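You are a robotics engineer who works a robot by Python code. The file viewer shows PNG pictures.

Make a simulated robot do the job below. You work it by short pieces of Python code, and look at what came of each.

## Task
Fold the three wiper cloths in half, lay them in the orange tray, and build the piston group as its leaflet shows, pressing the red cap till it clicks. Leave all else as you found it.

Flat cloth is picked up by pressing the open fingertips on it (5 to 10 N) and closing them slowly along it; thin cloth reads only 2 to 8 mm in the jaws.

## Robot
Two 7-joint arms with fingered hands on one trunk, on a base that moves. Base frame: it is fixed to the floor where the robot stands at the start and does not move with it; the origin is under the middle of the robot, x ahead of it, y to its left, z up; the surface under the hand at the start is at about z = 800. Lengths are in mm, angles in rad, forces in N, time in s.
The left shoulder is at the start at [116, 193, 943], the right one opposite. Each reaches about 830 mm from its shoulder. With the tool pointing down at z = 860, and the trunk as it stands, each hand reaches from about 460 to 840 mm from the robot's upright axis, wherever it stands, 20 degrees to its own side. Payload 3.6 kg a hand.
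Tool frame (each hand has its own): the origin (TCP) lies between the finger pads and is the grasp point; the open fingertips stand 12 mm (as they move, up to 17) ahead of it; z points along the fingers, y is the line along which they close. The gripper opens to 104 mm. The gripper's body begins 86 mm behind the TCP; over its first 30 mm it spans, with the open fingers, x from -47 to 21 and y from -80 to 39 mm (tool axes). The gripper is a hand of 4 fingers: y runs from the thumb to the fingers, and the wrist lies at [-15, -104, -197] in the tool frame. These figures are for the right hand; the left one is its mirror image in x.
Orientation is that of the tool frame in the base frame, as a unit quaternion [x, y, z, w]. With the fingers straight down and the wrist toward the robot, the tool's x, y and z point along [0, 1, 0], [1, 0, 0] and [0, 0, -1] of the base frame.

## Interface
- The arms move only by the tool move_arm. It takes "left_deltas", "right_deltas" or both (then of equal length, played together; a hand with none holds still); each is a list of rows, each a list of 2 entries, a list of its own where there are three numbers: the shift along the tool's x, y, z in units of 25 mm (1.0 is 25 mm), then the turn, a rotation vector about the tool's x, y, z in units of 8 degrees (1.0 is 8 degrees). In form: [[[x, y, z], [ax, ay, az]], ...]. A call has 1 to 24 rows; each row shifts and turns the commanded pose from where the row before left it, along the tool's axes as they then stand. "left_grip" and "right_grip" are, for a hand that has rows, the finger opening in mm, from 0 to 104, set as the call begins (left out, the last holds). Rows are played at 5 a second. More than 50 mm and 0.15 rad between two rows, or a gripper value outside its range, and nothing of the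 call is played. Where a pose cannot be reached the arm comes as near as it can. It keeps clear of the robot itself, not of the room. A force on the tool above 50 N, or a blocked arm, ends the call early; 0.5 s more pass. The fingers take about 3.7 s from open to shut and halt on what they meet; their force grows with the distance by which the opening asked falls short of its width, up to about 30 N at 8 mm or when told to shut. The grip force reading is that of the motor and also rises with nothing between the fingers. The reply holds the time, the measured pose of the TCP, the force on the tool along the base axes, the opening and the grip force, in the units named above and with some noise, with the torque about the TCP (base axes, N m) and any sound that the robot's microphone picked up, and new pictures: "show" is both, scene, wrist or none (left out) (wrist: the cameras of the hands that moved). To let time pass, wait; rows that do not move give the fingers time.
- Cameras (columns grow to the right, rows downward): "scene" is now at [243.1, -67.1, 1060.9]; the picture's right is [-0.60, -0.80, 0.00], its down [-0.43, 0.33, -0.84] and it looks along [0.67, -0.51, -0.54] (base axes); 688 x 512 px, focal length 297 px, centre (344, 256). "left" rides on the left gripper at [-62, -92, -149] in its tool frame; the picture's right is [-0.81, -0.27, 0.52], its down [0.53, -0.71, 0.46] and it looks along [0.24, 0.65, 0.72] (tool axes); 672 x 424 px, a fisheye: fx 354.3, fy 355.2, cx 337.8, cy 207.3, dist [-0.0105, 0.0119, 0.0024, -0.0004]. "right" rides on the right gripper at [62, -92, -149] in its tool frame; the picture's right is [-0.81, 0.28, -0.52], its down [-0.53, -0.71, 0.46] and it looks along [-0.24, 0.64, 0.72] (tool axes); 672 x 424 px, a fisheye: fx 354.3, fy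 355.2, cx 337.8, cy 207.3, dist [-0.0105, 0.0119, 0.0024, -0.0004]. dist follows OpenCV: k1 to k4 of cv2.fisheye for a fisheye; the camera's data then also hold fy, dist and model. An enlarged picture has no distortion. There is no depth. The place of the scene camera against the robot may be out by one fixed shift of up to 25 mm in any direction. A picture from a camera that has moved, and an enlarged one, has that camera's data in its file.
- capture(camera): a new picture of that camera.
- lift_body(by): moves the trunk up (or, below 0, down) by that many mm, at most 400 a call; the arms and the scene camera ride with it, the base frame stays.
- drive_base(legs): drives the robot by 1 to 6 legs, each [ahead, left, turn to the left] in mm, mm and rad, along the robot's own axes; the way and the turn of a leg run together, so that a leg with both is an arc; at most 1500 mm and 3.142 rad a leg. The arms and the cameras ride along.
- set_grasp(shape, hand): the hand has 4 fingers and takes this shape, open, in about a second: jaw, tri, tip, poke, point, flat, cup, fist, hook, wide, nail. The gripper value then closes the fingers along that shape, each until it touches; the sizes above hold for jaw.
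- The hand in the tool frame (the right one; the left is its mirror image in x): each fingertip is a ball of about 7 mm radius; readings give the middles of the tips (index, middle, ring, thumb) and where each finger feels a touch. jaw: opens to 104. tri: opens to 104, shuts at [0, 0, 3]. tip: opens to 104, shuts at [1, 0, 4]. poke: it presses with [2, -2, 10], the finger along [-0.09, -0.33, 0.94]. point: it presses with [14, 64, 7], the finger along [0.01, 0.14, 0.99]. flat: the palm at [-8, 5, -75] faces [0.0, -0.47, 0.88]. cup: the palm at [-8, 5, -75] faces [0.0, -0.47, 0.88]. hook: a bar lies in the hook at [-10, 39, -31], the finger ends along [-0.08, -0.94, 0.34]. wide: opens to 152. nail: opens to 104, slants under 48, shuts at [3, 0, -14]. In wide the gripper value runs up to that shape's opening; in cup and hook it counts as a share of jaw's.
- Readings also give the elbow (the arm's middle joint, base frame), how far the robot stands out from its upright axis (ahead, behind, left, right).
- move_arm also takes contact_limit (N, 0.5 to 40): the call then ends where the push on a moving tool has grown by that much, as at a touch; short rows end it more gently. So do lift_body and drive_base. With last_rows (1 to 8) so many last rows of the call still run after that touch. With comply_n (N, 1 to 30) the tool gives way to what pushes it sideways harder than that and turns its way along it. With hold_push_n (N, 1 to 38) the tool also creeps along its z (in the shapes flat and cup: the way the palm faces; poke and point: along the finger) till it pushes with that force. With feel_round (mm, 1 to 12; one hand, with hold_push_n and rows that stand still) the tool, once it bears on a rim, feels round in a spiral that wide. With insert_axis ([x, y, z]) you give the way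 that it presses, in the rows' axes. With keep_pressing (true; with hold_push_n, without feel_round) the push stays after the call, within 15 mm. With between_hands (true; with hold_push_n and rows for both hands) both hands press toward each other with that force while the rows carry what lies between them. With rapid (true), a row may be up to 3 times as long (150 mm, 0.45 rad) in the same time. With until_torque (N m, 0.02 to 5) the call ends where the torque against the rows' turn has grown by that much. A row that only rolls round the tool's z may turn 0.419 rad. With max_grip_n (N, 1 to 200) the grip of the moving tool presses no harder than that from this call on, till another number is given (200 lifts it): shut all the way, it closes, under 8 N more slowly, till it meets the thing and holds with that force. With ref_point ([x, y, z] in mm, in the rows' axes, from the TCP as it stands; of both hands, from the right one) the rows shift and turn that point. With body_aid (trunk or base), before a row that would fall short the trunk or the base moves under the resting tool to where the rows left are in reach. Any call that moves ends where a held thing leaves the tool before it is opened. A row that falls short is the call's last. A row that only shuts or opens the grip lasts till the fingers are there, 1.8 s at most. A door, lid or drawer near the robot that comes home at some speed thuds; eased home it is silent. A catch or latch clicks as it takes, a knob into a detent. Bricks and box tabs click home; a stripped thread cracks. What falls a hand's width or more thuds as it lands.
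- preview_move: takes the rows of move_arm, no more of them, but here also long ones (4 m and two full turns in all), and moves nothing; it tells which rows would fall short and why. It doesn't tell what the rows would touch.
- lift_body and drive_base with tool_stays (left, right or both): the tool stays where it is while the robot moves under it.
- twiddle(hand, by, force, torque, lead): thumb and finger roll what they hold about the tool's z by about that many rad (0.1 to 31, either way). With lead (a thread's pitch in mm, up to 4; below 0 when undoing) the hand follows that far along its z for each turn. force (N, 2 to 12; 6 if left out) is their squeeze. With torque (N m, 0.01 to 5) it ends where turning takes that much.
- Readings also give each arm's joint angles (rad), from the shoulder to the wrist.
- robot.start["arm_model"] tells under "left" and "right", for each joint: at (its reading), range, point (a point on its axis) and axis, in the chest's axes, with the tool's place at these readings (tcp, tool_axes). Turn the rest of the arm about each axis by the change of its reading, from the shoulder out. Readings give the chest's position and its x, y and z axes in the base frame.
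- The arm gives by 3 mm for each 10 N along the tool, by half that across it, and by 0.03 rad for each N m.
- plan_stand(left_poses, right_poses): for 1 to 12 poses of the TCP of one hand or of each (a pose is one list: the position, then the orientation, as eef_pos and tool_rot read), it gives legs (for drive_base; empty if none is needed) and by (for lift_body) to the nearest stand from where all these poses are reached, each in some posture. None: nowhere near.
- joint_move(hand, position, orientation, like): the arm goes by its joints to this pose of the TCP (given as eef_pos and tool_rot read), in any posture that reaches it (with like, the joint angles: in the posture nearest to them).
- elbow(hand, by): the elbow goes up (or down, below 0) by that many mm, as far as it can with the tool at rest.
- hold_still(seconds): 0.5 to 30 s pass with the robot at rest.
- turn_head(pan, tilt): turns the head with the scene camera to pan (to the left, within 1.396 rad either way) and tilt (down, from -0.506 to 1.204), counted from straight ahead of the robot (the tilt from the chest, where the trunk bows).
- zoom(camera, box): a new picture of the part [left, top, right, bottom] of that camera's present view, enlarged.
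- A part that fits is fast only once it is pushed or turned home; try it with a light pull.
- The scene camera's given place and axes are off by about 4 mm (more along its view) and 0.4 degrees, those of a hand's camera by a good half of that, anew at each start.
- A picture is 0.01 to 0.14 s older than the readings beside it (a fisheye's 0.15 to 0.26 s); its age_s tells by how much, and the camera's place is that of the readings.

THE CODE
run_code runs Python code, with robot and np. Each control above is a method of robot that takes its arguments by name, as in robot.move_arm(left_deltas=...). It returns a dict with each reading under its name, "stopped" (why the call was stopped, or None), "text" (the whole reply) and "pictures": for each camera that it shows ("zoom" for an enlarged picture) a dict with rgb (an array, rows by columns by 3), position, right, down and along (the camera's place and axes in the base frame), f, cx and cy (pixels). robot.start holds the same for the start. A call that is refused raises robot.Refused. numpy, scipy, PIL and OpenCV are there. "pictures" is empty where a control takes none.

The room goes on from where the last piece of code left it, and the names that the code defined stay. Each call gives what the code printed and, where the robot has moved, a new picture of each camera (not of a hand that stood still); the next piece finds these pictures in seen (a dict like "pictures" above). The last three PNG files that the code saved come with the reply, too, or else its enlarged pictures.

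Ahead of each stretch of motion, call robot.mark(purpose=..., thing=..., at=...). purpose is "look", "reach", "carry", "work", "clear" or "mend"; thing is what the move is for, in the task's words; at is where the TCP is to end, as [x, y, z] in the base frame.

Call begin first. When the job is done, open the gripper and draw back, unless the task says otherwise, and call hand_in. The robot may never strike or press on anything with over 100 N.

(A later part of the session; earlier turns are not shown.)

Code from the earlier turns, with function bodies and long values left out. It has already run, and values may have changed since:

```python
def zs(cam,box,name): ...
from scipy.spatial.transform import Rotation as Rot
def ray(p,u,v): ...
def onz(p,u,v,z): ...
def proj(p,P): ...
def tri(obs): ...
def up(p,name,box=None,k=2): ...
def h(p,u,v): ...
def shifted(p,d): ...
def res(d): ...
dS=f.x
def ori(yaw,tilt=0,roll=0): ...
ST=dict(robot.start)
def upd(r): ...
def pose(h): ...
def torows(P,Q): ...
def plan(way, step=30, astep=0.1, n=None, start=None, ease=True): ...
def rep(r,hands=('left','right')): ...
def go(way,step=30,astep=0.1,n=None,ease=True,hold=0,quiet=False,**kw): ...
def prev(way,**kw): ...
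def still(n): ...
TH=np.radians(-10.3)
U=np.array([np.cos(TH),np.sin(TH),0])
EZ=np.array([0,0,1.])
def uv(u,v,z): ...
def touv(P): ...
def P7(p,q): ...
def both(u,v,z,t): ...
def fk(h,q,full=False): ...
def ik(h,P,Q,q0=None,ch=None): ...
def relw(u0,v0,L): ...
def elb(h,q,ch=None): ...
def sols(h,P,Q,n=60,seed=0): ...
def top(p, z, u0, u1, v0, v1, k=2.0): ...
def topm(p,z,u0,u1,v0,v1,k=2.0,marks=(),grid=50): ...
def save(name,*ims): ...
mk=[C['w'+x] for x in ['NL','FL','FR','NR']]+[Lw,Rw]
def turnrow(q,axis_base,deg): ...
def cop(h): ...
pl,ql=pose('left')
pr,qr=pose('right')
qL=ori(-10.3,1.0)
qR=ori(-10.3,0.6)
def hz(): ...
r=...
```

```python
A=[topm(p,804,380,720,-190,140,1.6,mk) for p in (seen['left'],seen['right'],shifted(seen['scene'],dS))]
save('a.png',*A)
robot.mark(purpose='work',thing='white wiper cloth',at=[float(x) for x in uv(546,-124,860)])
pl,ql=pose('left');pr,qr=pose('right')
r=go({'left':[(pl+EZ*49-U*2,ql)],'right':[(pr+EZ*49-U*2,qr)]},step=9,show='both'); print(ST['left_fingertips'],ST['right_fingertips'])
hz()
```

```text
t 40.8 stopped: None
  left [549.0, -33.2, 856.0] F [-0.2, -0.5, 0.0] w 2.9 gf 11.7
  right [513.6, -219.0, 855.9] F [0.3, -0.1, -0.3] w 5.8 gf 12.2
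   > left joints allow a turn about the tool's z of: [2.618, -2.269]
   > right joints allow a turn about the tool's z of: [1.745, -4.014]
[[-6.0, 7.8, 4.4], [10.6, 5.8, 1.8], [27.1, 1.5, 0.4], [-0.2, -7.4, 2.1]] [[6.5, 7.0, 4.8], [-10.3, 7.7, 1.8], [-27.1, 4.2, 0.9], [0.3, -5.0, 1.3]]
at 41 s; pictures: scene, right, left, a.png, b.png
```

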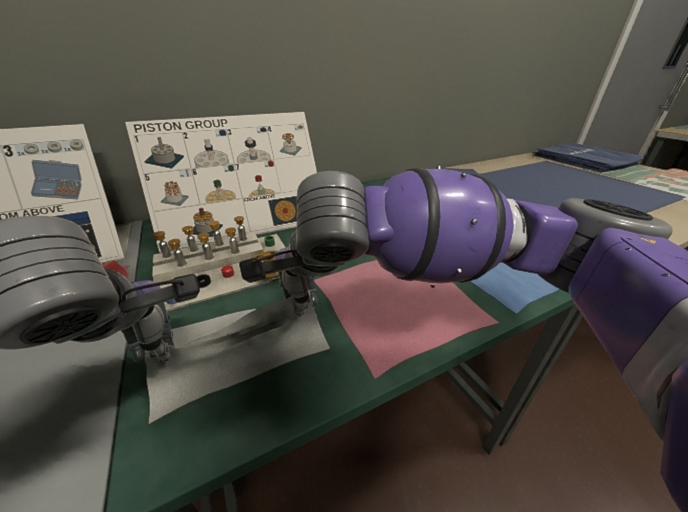

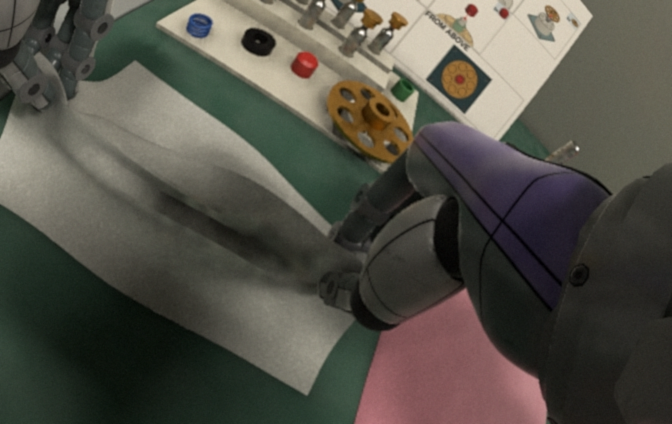

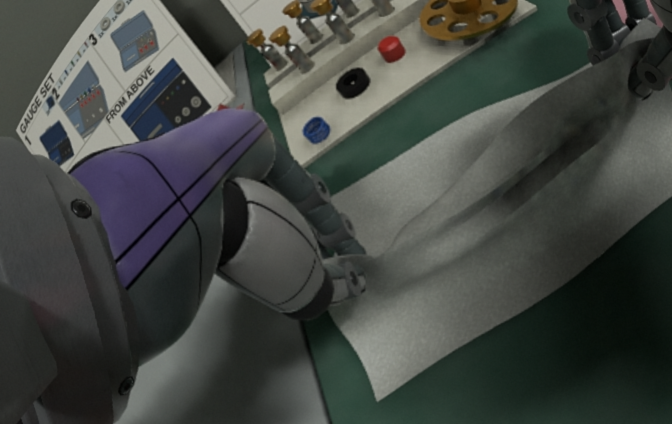

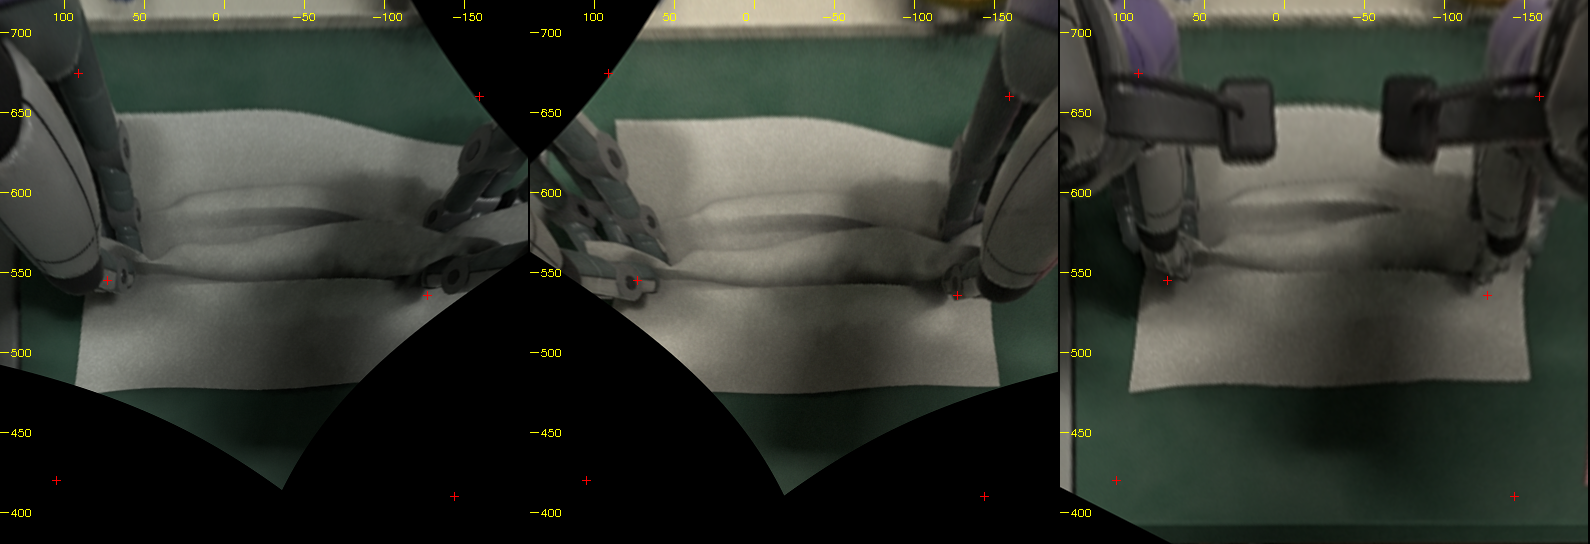

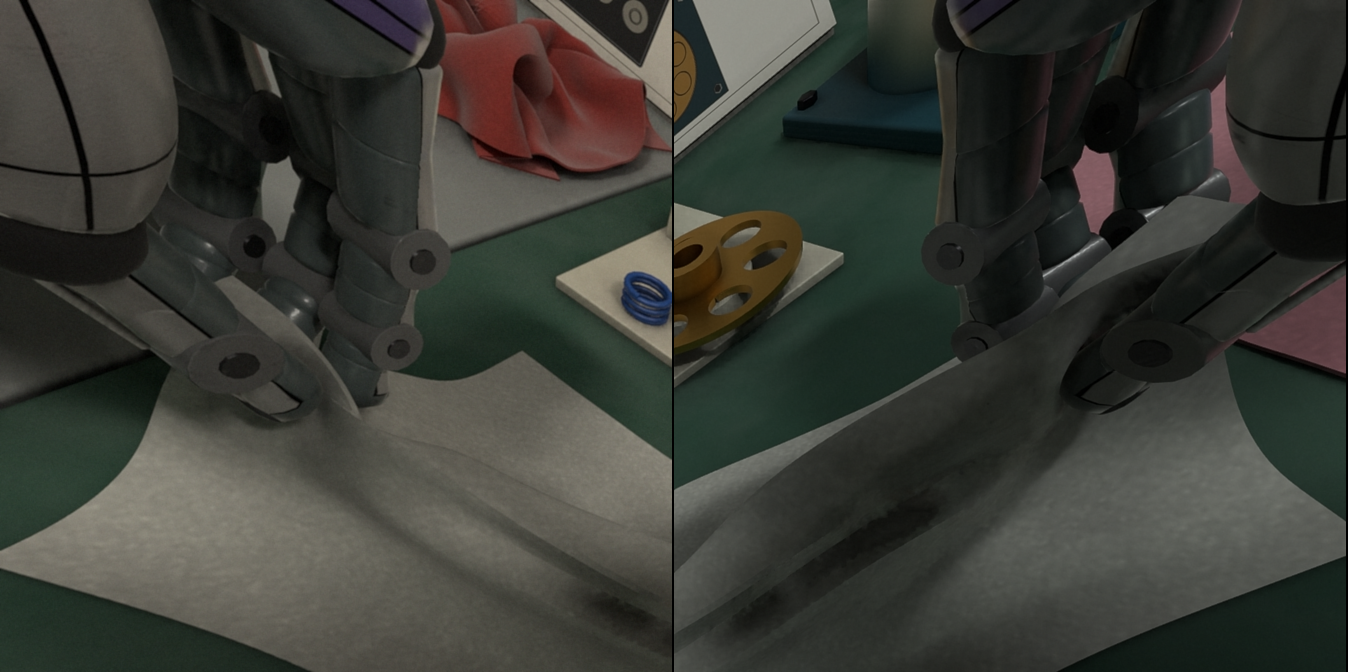

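```python
robot.mark(purpose='work',thing='white wiper cloth',at=[float(x) for x in uv(552,-124,950)])
qc=ori(-10.3,3)
r=go({'left':[(uv(552,66,950),qc)],'right':[(uv(552,-125,950),qc)]},step=14,show='both',hold=1); print(ST['left_fingertips'],ST['right_fingertips'])
a=robot.zoom(camera='right',box=[0,0,400,424])['pictures']['zoom']
b=robot.zoom(camera='left',box=[272,0,672,424])['pictures']['zoom']
save('b.png',a['rgb'],b['rgb'])
```

```text
t 43.2 stopped: None
  left [554.2, -34.6, 949.8] F [-0.2, -0.4, -0.2] w 2.6 gf 12.2
  right [520.4, -221.4, 950.1] F [-0.1, -0.2, -0.1] w 5.8 gf 12.2
   > left joints allow a turn about the tool's z of: [2.443, -2.094]
   > right joints allow a turn about the tool's z of: [2.269, -3.84]
[[-6.0, 7.8, 4.4], [11.2, 4.6, 2.2], [27.5, 1.1, 1.0], [-0.2, -7.4, 2.1]] [[6.5, 7.0, 4.8], [-10.3, 7.7, 1.8], [-27.1, 4.2, 0.9], [0.3, -5.0, 1.3]]
at 43 s; pictures: scene, right, left, b.png
```

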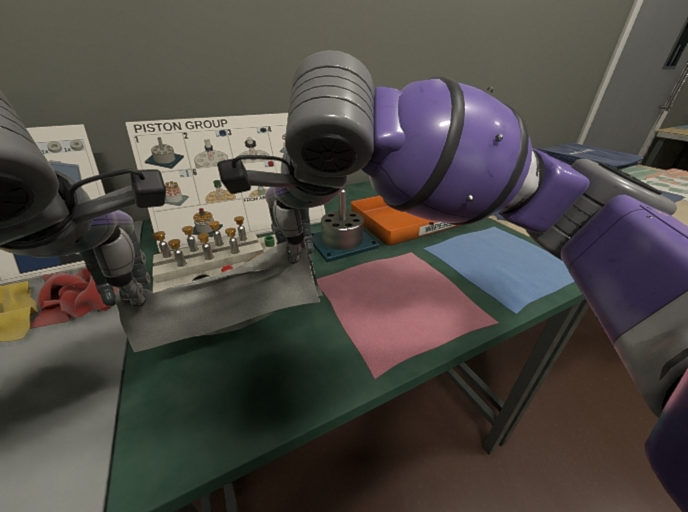

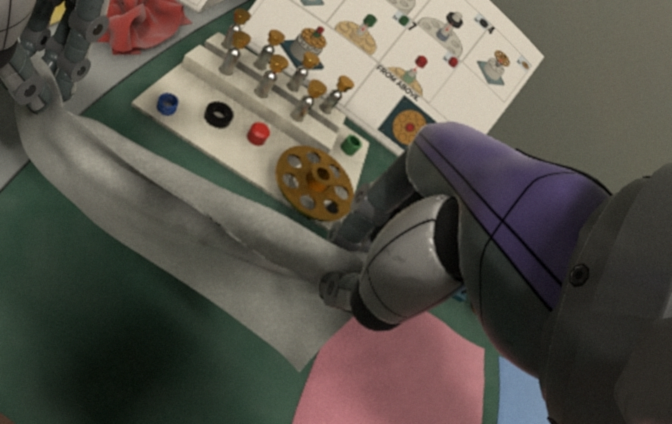

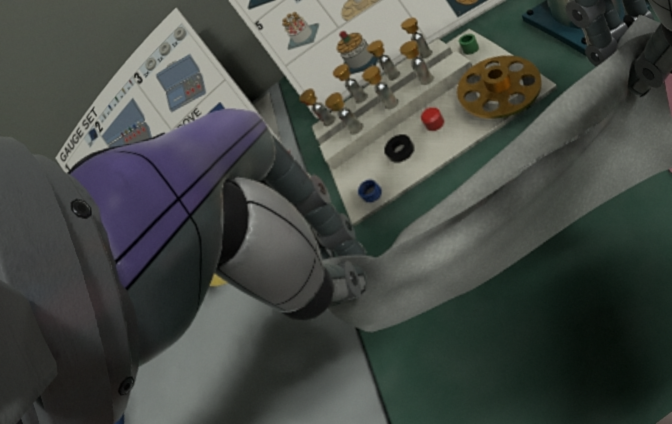

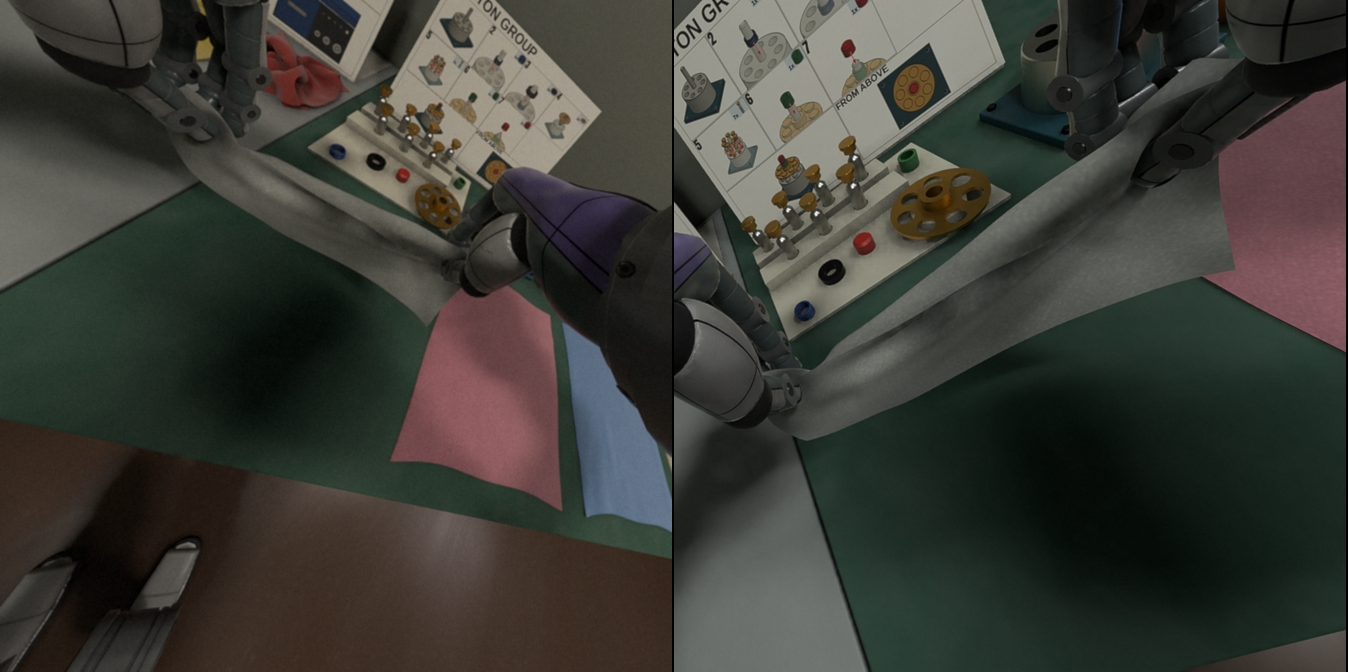

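```python
sc2=shifted(seen['scene'],dS)
X,e=tri([(seen['right'],302,371),(b,1234-674,270),(sc2,319,302)]); print(touv(X),e)
X,e=tri([(seen['left'],366,331),(sc2,134,350)]); print(touv(X),e)
a=robot.zoom(camera='scene',box=[100,230,340,370])['pictures']['zoom']; save('a.png',a['rgb'])
for u0,v0 in ((80,-500),(100,-500),(90,-540)):
  for L in ([(640,-581,960,10),(880,-581,950,15),(880,-581,890,15),(800,-581,822,15)],[(541,-317,900,0),(541,-317,812,0),(541,-317,950,5)],[(541,-607,900,0),(541,-607,812,0),(541,-607,950,5)]):
    w=relw(u0,v0,L); d=plan(w,step=60,astep=.3)
    r=robot.preview_move(**d); print(u0,v0,L[0],[l for l in r['text'].split('\n') if 'fingertips' not in l])
```

```text
[ 517.74 -150.39  885.14] [1.0, 0.8, 1.5]
[550.83  92.63 874.38] [0.5, 0.5]
80 -500 (640, -581, 960, 10) ['every row is in reach']
80 -500 (541, -317, 900, 0) ['every row is in reach']
80 -500 (541, -607, 900, 0) ['every row is in reach']
100 -500 (640, -581, 960, 10) ['every row is in reach']
100 -500 (541, -317, 900, 0) ['every row is in reach']
100 -500 (541, -607, 900, 0) ['right hand would fall short: row 7 (row 7: joint 4 at its end (1 is at the shoulder); short by 61.0 mm and 0.035 rad; another posture of the arm reaches the last pose; with body_aid the robot looks for a place from which the rows are in reach)']
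90 -540 (640, -581, 960, 10) ['every row is in reach']
90 -540 (541, -317, 900, 0) ['every row is in reach']
90 -540 (541, -607, 900, 0) ['every row is in reach']
at 44 s; pictures: scene, a.png
```

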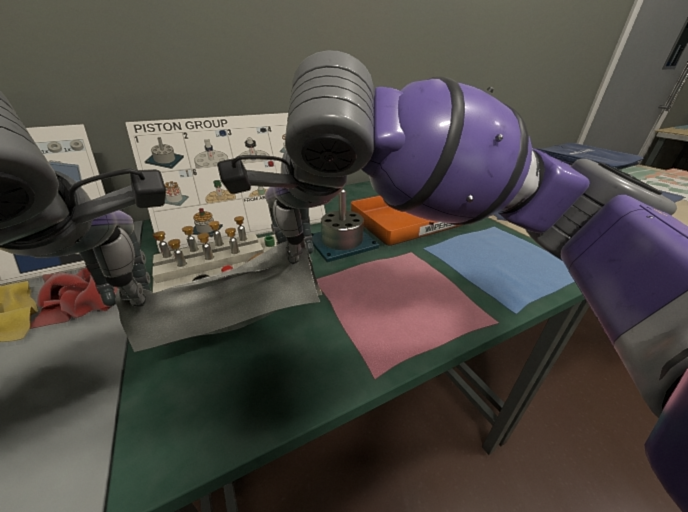

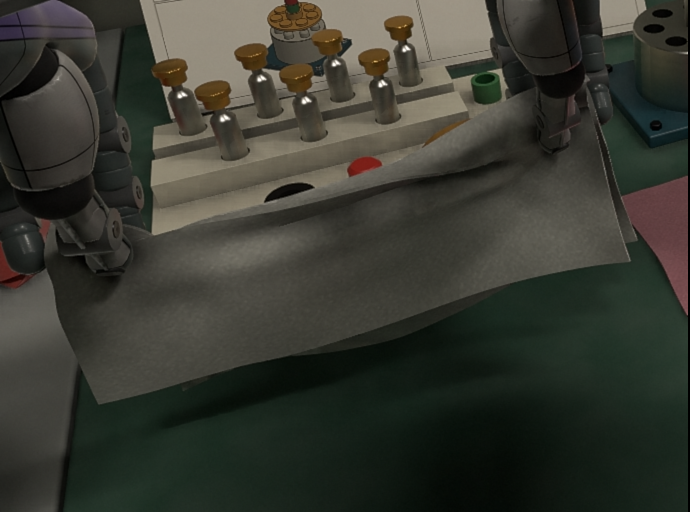

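```python
def leg_to(P,th):
    x,y,h0=ST['robot x, y, heading']; d=np.array([P[0]-x,P[1]-y]); dth=th-h0
    a=-(h0+dth/2); R=np.array([[np.cos(a),-np.sin(a)],[np.sin(a),np.cos(a)]])
    l=R@d/np.sinc(dth/2/np.pi)
    return [float(l[0]),float(l[1]),float(dth)]
lg=leg_to(uv(88,-525,0),TH); print(lg)
robot.mark(purpose='carry',thing='white wiper cloth',at=[float(x) for x in uv(608,-746,950)])
r=upd(robot.drive_base(legs=[lg])); print(r['text'])
r=upd(robot.turn_head(pan=0.0,tilt=0.72)); rep(r); print({k:v for k,v in r['pictures']['scene'].items() if k!='rgb'})
```

```text
[42.81447978044962, -533.2987140569812, -0.17876891295541594]
time_s: 48.8
left_eef_pos: [535.4, -665.7, 949.8]
left_tool_rot: [0.822, 0.569, 0.016, 0.02]
left_ft_force: [-0.4, -0.1, -0.3]
left_torque: [0.0, -0.05, 0.02]
left_gripper_width: 2.6
left_grip_force: 12.0
left_shape: jaw
left_fingertips: [[-6.0, 7.8, 4.4], [11.2, 4.6, 2.2], [27.5, 1.1, 1.0], [-0.2, -7.4, 2.1]]
left_joint angles: [2.278, 0.372, -1.412, 1.827, 1.04, -1.525, 1.25]
left_elbow: [427.0, -328.0, 1090.0]
right_eef_pos: [468.5, -843.4, 950.0]
right_tool_rot: [0.822, 0.568, 0.014, 0.023]
right_ft_force: [0.1, 0.1, 0.3]
right_torque: [0.02, 0.04, 0.0]
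right_gripper_width: 5.8
right_grip_force: 12.0
right_shape: jaw
right_fingertips: [[6.5, 7.0, 4.8], [-10.3, 7.7, 1.8], [-27.1, 4.2, 0.9], [0.3, -5.0, 1.3]]
right_joint angles: [2.03, 1.047, -1.084, 2.19, 1.037, -1.679, 1.175]
right_elbow: [179.0, -1024.0, 1043.0]
trunk travel left (down, up): [-285.0, 251.0]
robot x, y, heading: [-5.7, -536.2, -0.174]
stands out: [600.0, 290.0, 340.0, 520.0]
chest position: [67.2, -546.1, 1068.3]
chest axes: [[0.8065, -0.1453, -0.5732], [0.1771, 0.9842, -0.0004], [0.5642, -0.1012, 0.8194]]
head pan, tilt: [-0.648, 0.574]
t 50.2 stopped: None
  left [535.3, -666.2, 949.7] F [-0.3, 0.0, -0.3] w 2.6 gf 11.8
  right [468.3, -843.9, 949.9] F [0.2, 0.1, 0.2] w 5.8 gf 11.7
{'position': array([ 217.1, -573.8, 1162.4]), 'right': array([-0.18, -0.98,  0.  ]), 'down': array([-0.65,  0.12, -0.75]), 'along': array([ 0.74, -0.13, -0.66]), 'f': 296.6, 'cx': 344.0, 'cy': 256.0, 'age_s': 0.021}
at 50 s; pictures: scene, right, left
```

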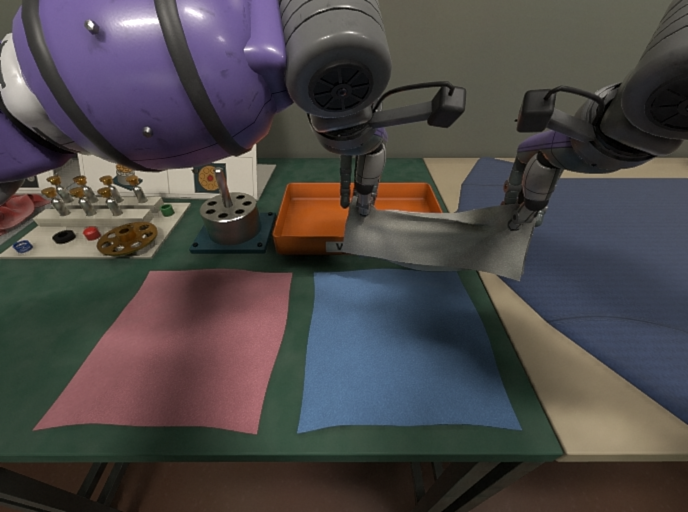

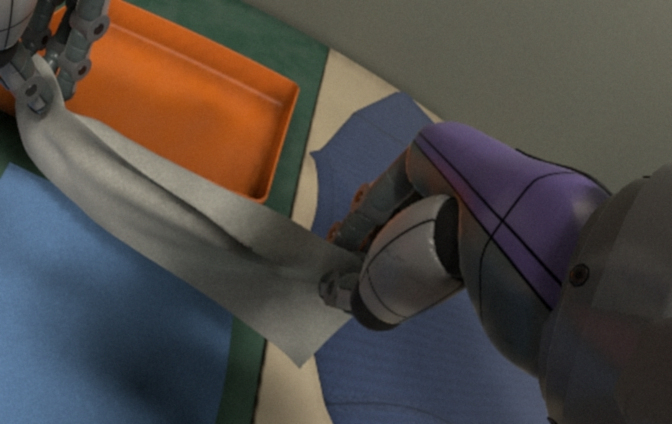

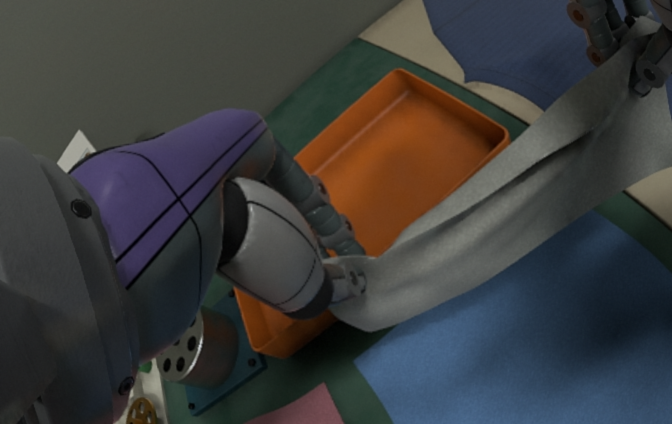

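```python
def sh(p):
    hh=ST['robot x, y, heading'][2]
    return shifted(p,Rot.from_euler('z',hh).apply(dS))
S1=dict(seen)
save('a.png',*[topm(p,842,690,960,-780,-390,1.3) for p in (seen['left'],seen['right'],sh(seen['scene']))])
save('b.png',*[topm(p,803,380,960,-780,-150,0.85) for p in (seen['left'],seen['right'],sh(seen['scene']))])
for o in ([(seen['left'],398,68),(seen['right'],299,86)],[(seen['left'],509,135),(seen['right'],264,201)]):
    X,e=tri(o); print(touv(X),e)
```

```text
[ 896.64 -719.2   856.79] [1.1, 1.1]
[ 715.99 -722.38  850.77] [0.2, 0.2]
at 50 s; pictures: a.png, b.png
```

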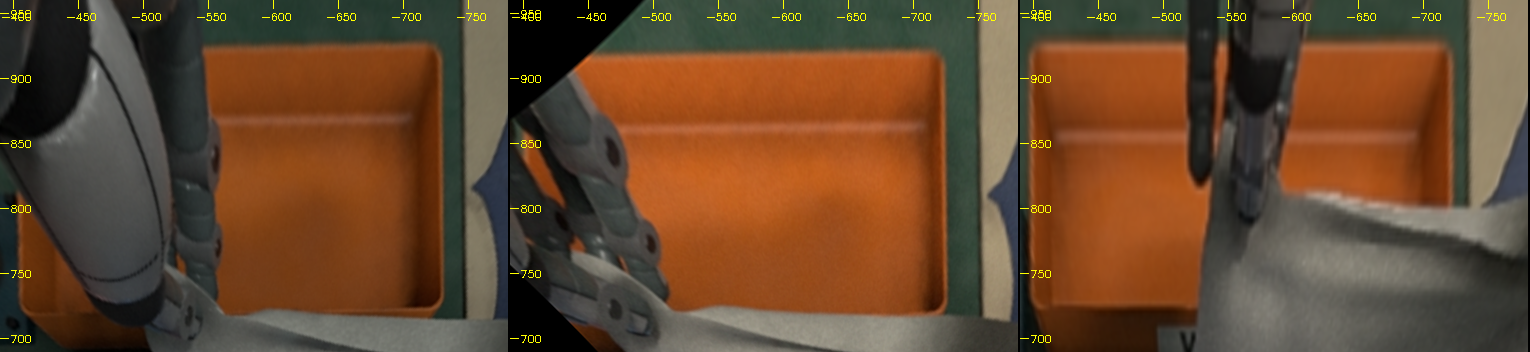

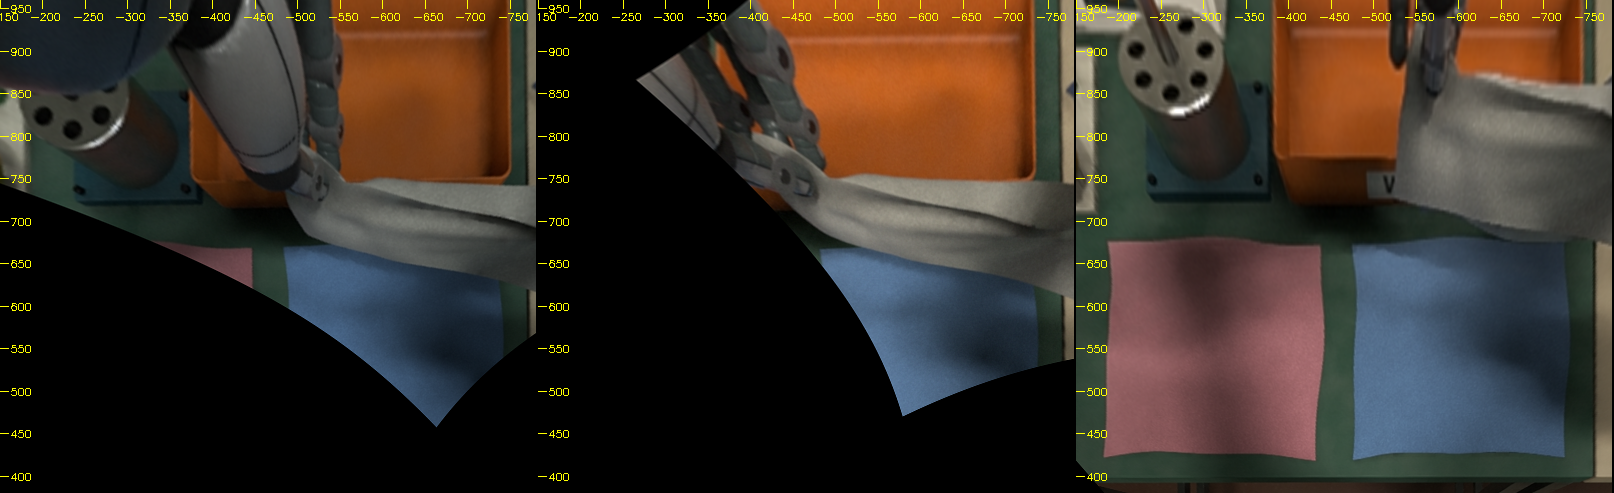

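```python
VT=-565
def pair(u,z,t=0,vc=VT,hw=95.5,yaw=-10.3): return (uv(u,vc+hw,z),ori(yaw,t)),(uv(u,vc-hw,z),ori(yaw,t))
def ways(L): return {'left':[a for a,b in L],'right':[b for a,b in L]}
pl,ql=pose('left');pr,qr=pose('right'); mid=(pl+pr)/2; print(touv(mid),np.linalg.norm(pl-pr))
m=touv(mid)
def pairy(u,v,z,t,yaw,hw=95):
    c=uv(u,v,z); d=Rot.from_euler('z',yaw,degrees=True).apply([0,hw,0]); return (c+d,ori(yaw,t)),(c-d,ori(yaw,t))
L1=[pairy((m[0]+720)/2,(m[1]+VT)/2,962,3,-15.4),pairy(728,VT,960,2,-10.3),pairy(746,VT,935,1,-10.3),pairy(750,VT,905,0,-10.3)]
L2=[pairy(775,VT,884,0,-10.3),pairy(806,VT,850,0,-10.3),pairy(830,VT,822,0,-10.3)]
d=plan(ways(L1+L2),step=30); print(len(d['left_deltas']))
r=robot.preview_move(**d); print(r['text'])
```

```text
[ 628.72 -653.16  949.8 ] 189.9113740669578
13
every row is in reach
left fingertips at the last pose, as now bent (base frame): [[739.0, -617.0, 818.0], [740.0, -600.0, 820.0], [738.0, -584.0, 821.0], [726.0, -610.0, 820.0]]
right fingertips at the last pose, as now bent (base frame): [[707.0, -793.0, 818.0], [705.0, -810.0, 820.0], [698.0, -825.0, 821.0], [693.0, -797.0, 821.0]]
at 50 s; pictures: scene
```

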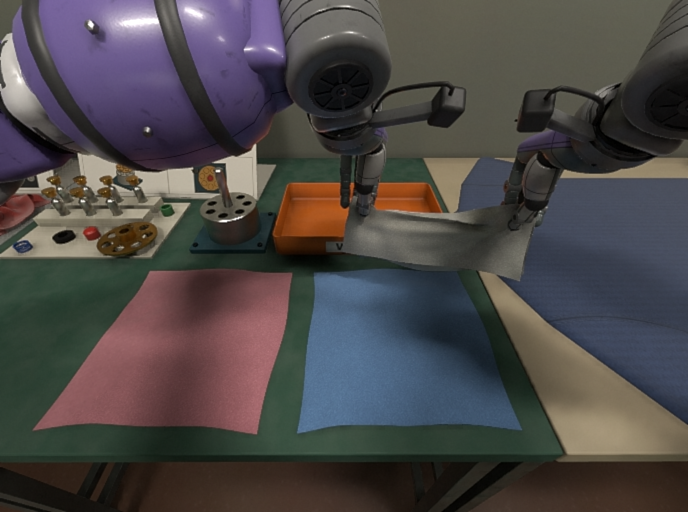

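```python
robot.mark(purpose='carry',thing='white wiper cloth',at=[float(x) for x in uv(830,VT-95,822)])
L1=[pairy((m[0]+720)/2,(m[1]+VT)/2-5,962,3,-15.4),pairy(732,VT-4,960,2,-10.8),pairy(750,VT,935,1,-10.3),pairy(756,VT,902,0,-10.3)]
r=go(ways(L1),step=20,show='both')
a=robot.zoom(camera='scene',box=[250,140,480,290])['pictures']['zoom']; save('a.png',a['rgb'])
```

```text
t 53.2 stopped: None
  left [659.6, -597.8, 902.4] F [-0.6, -0.4, -0.2] w 2.6 gf 11.9
  right [625.7, -784.9, 901.8] F [0.1, 0.2, 0.2] w 5.8 gf 12.0
   > left joints allow a turn about the tool's z of: [1.571, -1.396]
   > right joints allow a turn about the tool's z of: [1.571, -1.571]
at 53 s; pictures: scene, right, left, a.png
```

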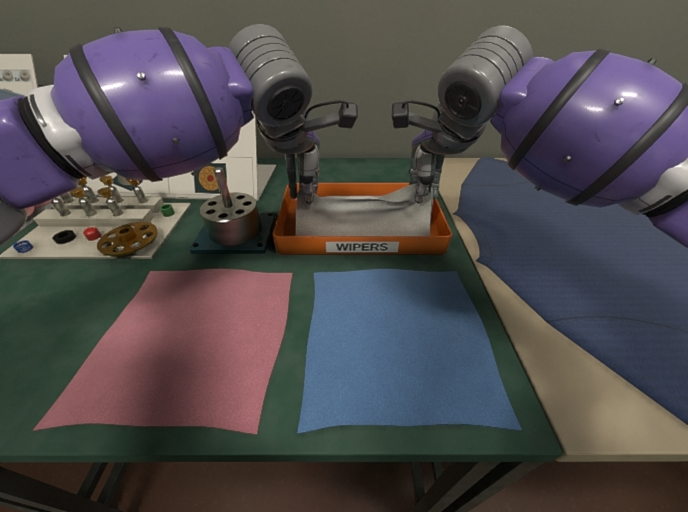

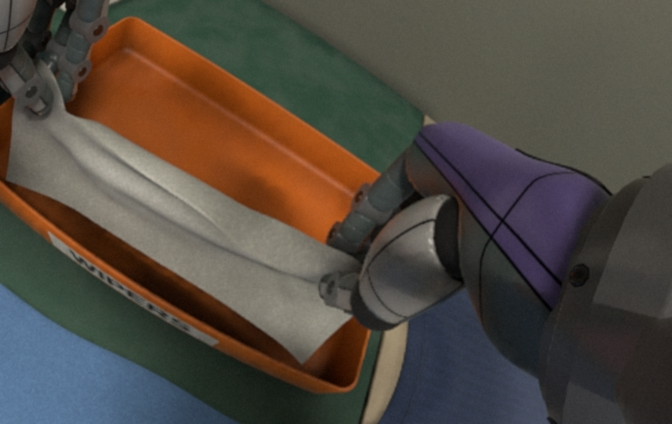

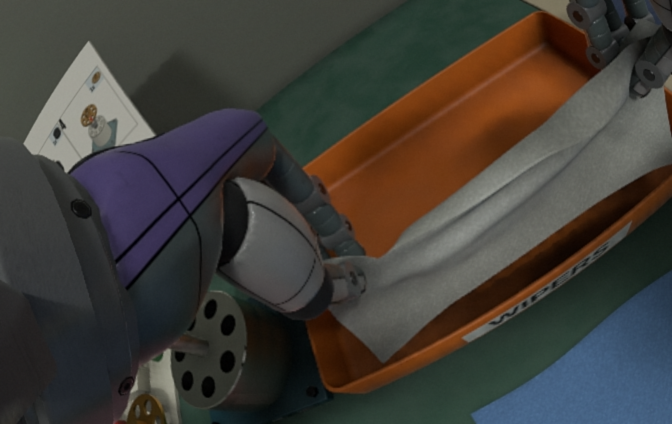

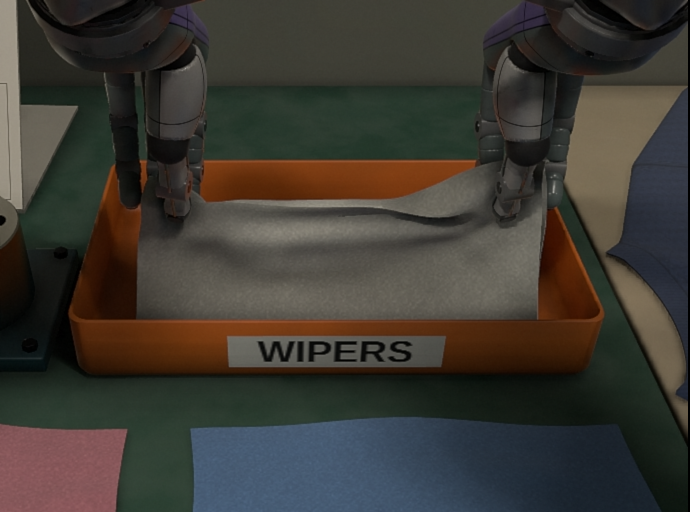

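```python
L2=[pairy(780,VT,886,0,-10.3),pairy(812,VT,853,0,-10.3),pairy(834,VT,826,0,-10.3)]
r=go(ways(L2),step=13,show='both')
def trayviews(P,z=808):
    save('a.png',*[topm(p,z,690,930,-740,-390,1.5) for p in (P['left'],P['right'],sh(P['scene']))])
trayviews(r['pictures']); hz()
```

```text
t 56.0 stopped: None
  left [736.2, -611.7, 825.7] F [-0.1, -0.1, 0.0] w 2.6 gf 12.3
  right [702.1, -797.9, 826.8] F [0.7, -0.1, 0.3] w 5.8 gf 11.9
   > left joints allow a turn about the tool's z of: [0.698, -0.698]
   > right joints allow a turn about the tool's z of: [0.873, -0.873]
at 56 s; pictures: scene, right, left, a.png, b.png
```

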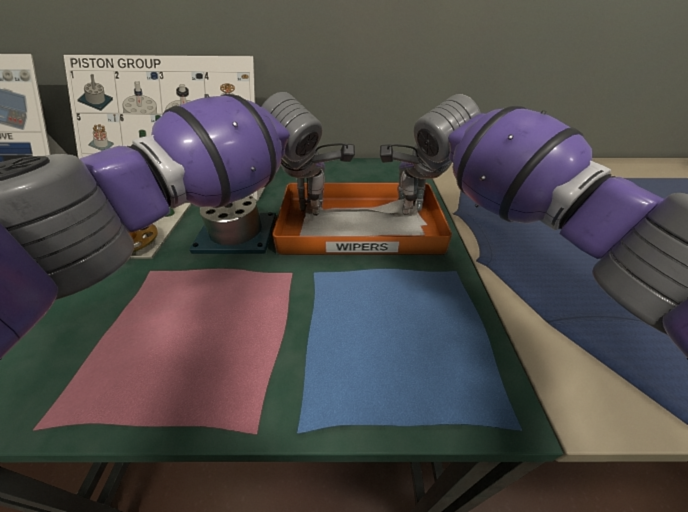

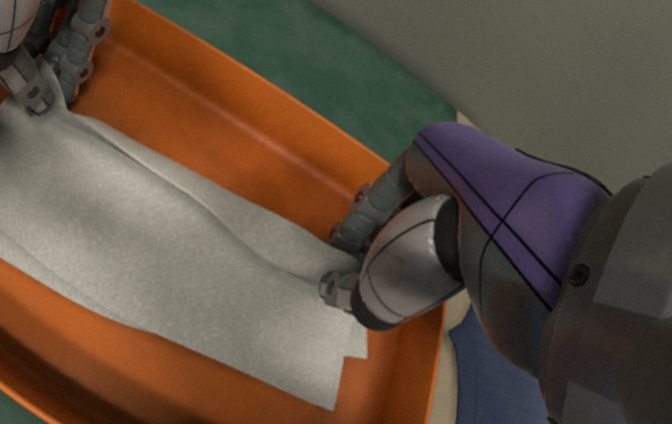

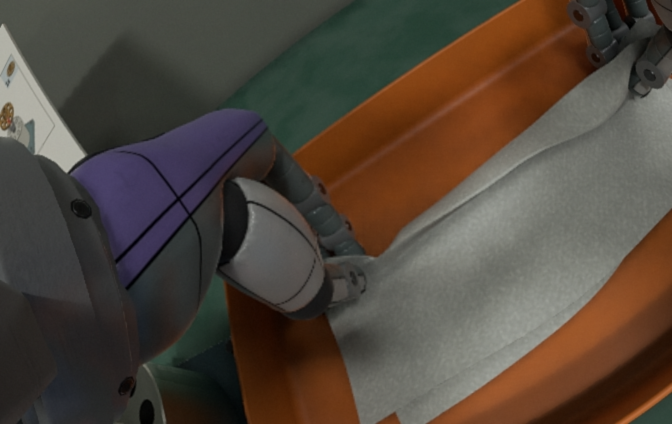

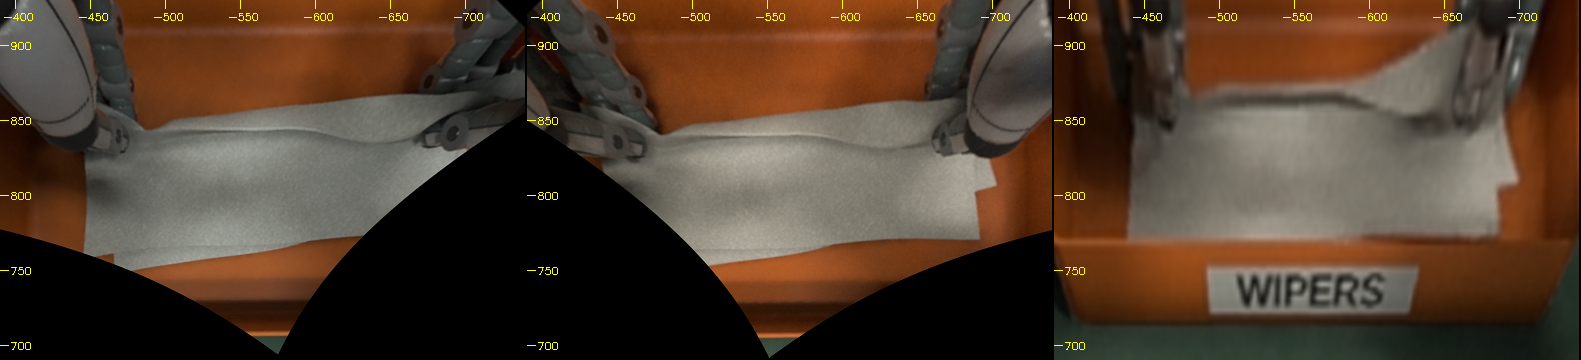

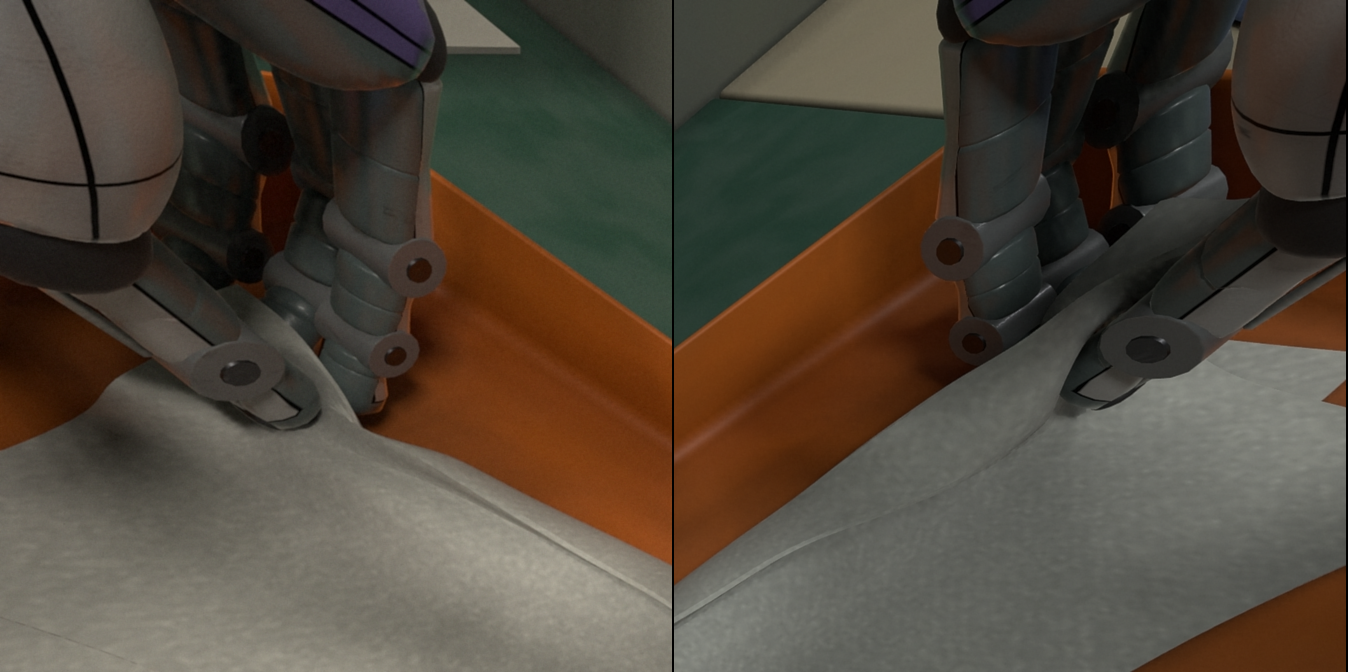

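```python
a=robot.zoom(camera='right',box=[290,300,410,420])['pictures']['zoom']
b=robot.zoom(camera='scene',box=[370,180,450,250])['pictures']['zoom']
save('a.png',a['rgb'],b['rgb'])
a=robot.zoom(camera='left',box=[330,320,450,424])['pictures']['zoom']
b=robot.zoom(camera='left',box=[572,20,672,140])['pictures']['zoom']
save('b.png',a['rgb'],b['rgb'])
```

```text
at 56 s; pictures: a.png, b.png
```

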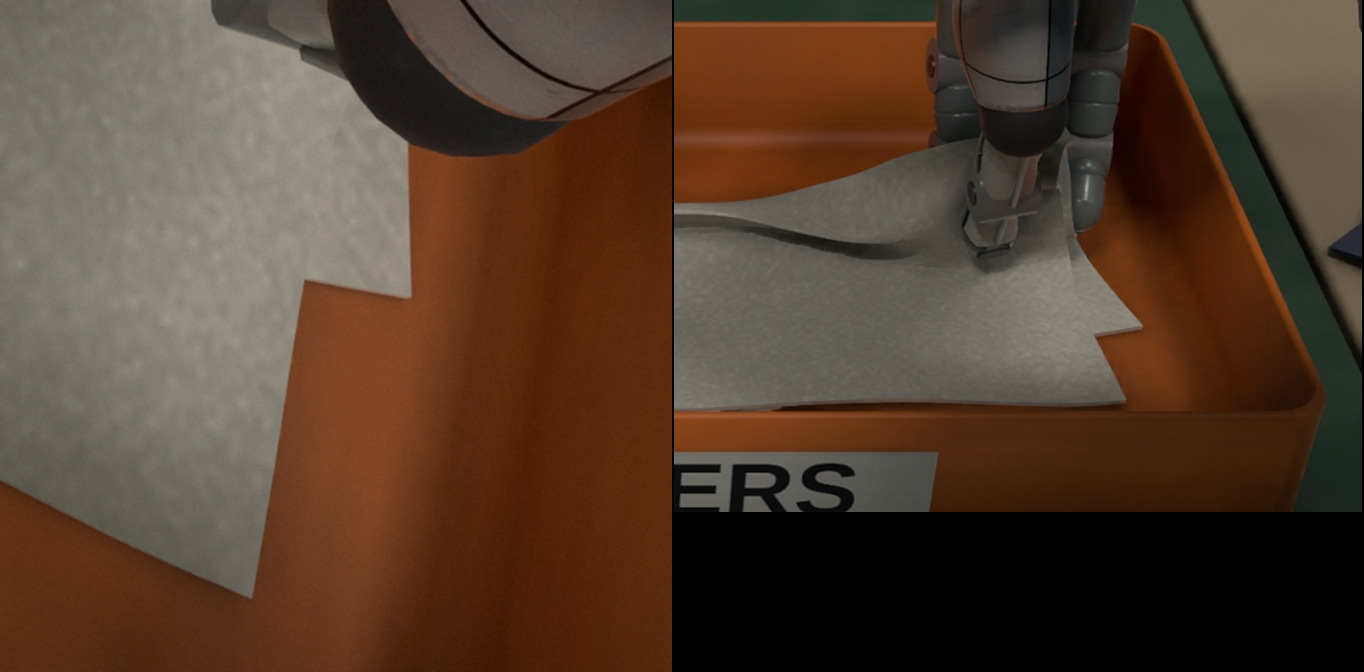

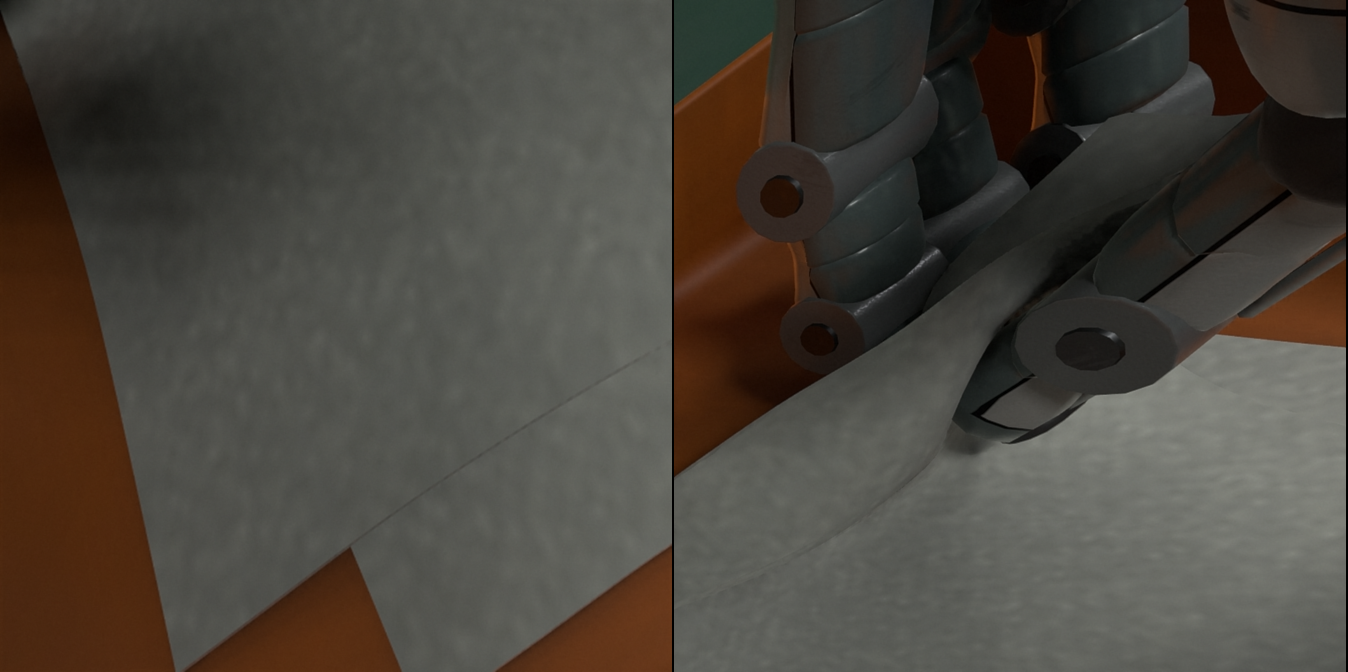

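```python
r=go({'left':[(uv(848,VT+95,824),ori(-10.3,0))],'right':[(uv(853,VT-95,825),ori(-10.3,0))]},n=4,show='both')
trayviews(r['pictures'])
b=robot.zoom(camera='scene',box=[290,170,450,260])['pictures']['zoom']; save('b.png',b['rgb'])
```

```text
t 57.5 stopped: None
  left [750.5, -613.9, 824.6] F [-0.5, 0.0, 0.0] w 2.6 gf 11.7
  right [721.4, -802.1, 824.7] F [0.1, -0.1, 0.1] w 5.8 gf 12.0
   > left joints allow a turn about the tool's z of: [0.524, -0.524]
   > right joints allow a turn about the tool's z of: [0.698, -0.524]
at 58 s; pictures: scene, right, left, a.png, b.png
```

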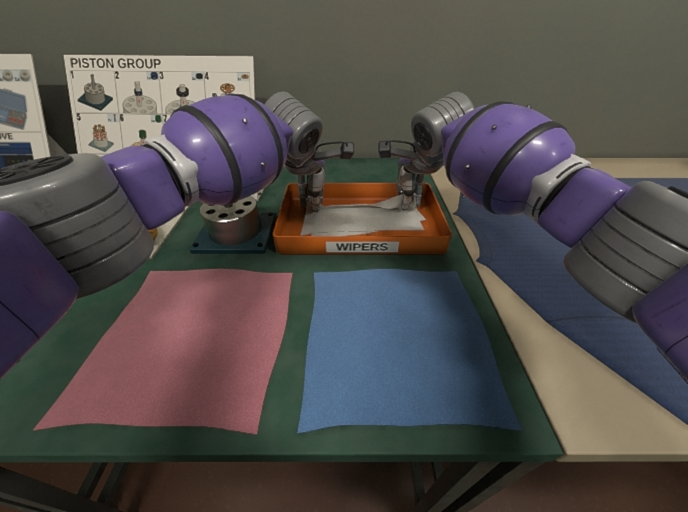

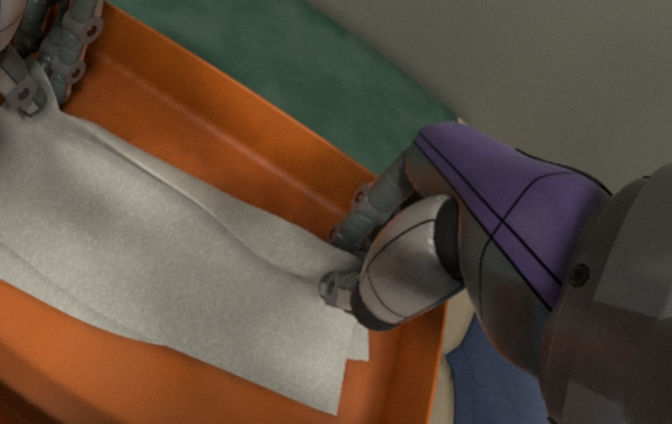

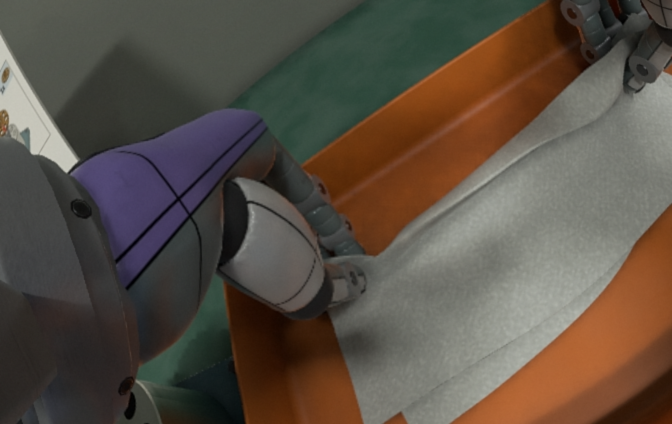

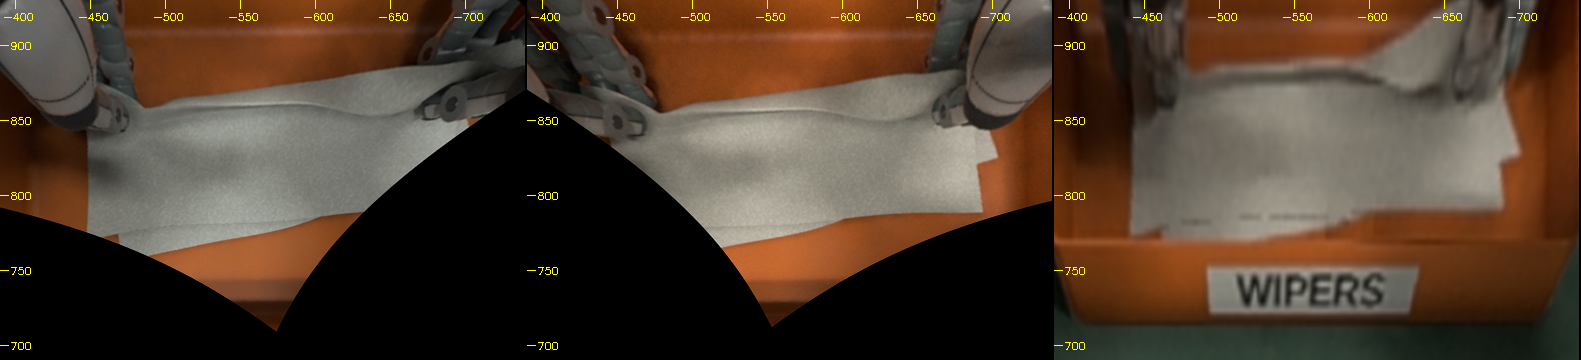

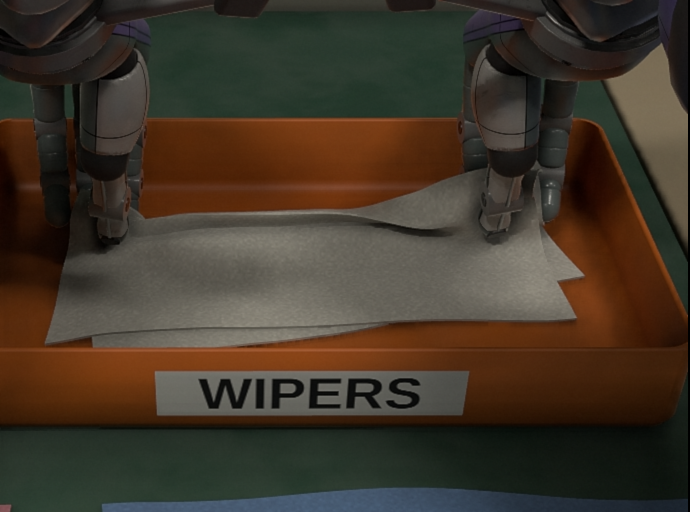

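```python
robot.mark(purpose='mend',thing='white wiper cloth',at=[float(x) for x in uv(788,VT-92,823)])
def lr(ul,zl,ur,zr,t=0,vc=VT,D=190):
    hw=np.sqrt(D**2-(ul-ur)**2)/2; yaw=-10.3-np.degrees(np.arcsin((ul-ur)/D))*0.6
    return (uv(ul,vc+hw,zl),ori(yaw,t)),(uv(ur,vc-hw,zr),ori(yaw,t))
L=[lr(828,865,825,862),lr(785,903,770,893),lr(758,902,738,880)]
r=go(ways(L),step=16)
L=[lr(780,885,750,866),lr(812,850,774,842),lr(830,824,790,823)]
r=go(ways(L),step=13,show='both')
trayviews(r['pictures'])
b=robot.zoom(camera='scene',box=[290,170,450,260])['pictures']['zoom']; save('b.png',b['rgb'])
```

```text
t 60.4 stopped: None
  left [661.6, -597.6, 901.6] F [-0.3, -0.8, -0.3] w 0.0 gf 11.7
  right [608.1, -781.3, 880.2] F [0.4, 0.6, 0.1] w 5.8 gf 11.8
   > left joints allow a turn about the tool's z of: [1.571, -1.396]
   > right joints allow a turn about the tool's z of: [1.745, -1.92]
t 63.1 stopped: None
  left [731.8, -613.4, 824.3] F [-0.7, -0.2, 0.6] w 0.0 gf 12.1
  right [659.7, -787.8, 823.2] F [0.1, 0.1, 0.7] w 5.8 gf 11.7
   > left joints allow a turn about the tool's z of: [0.698, -0.873]
   > right joints allow a turn about the tool's z of: [1.222, -1.396]
at 63 s; pictures: scene, right, left, a.png, b.png
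```

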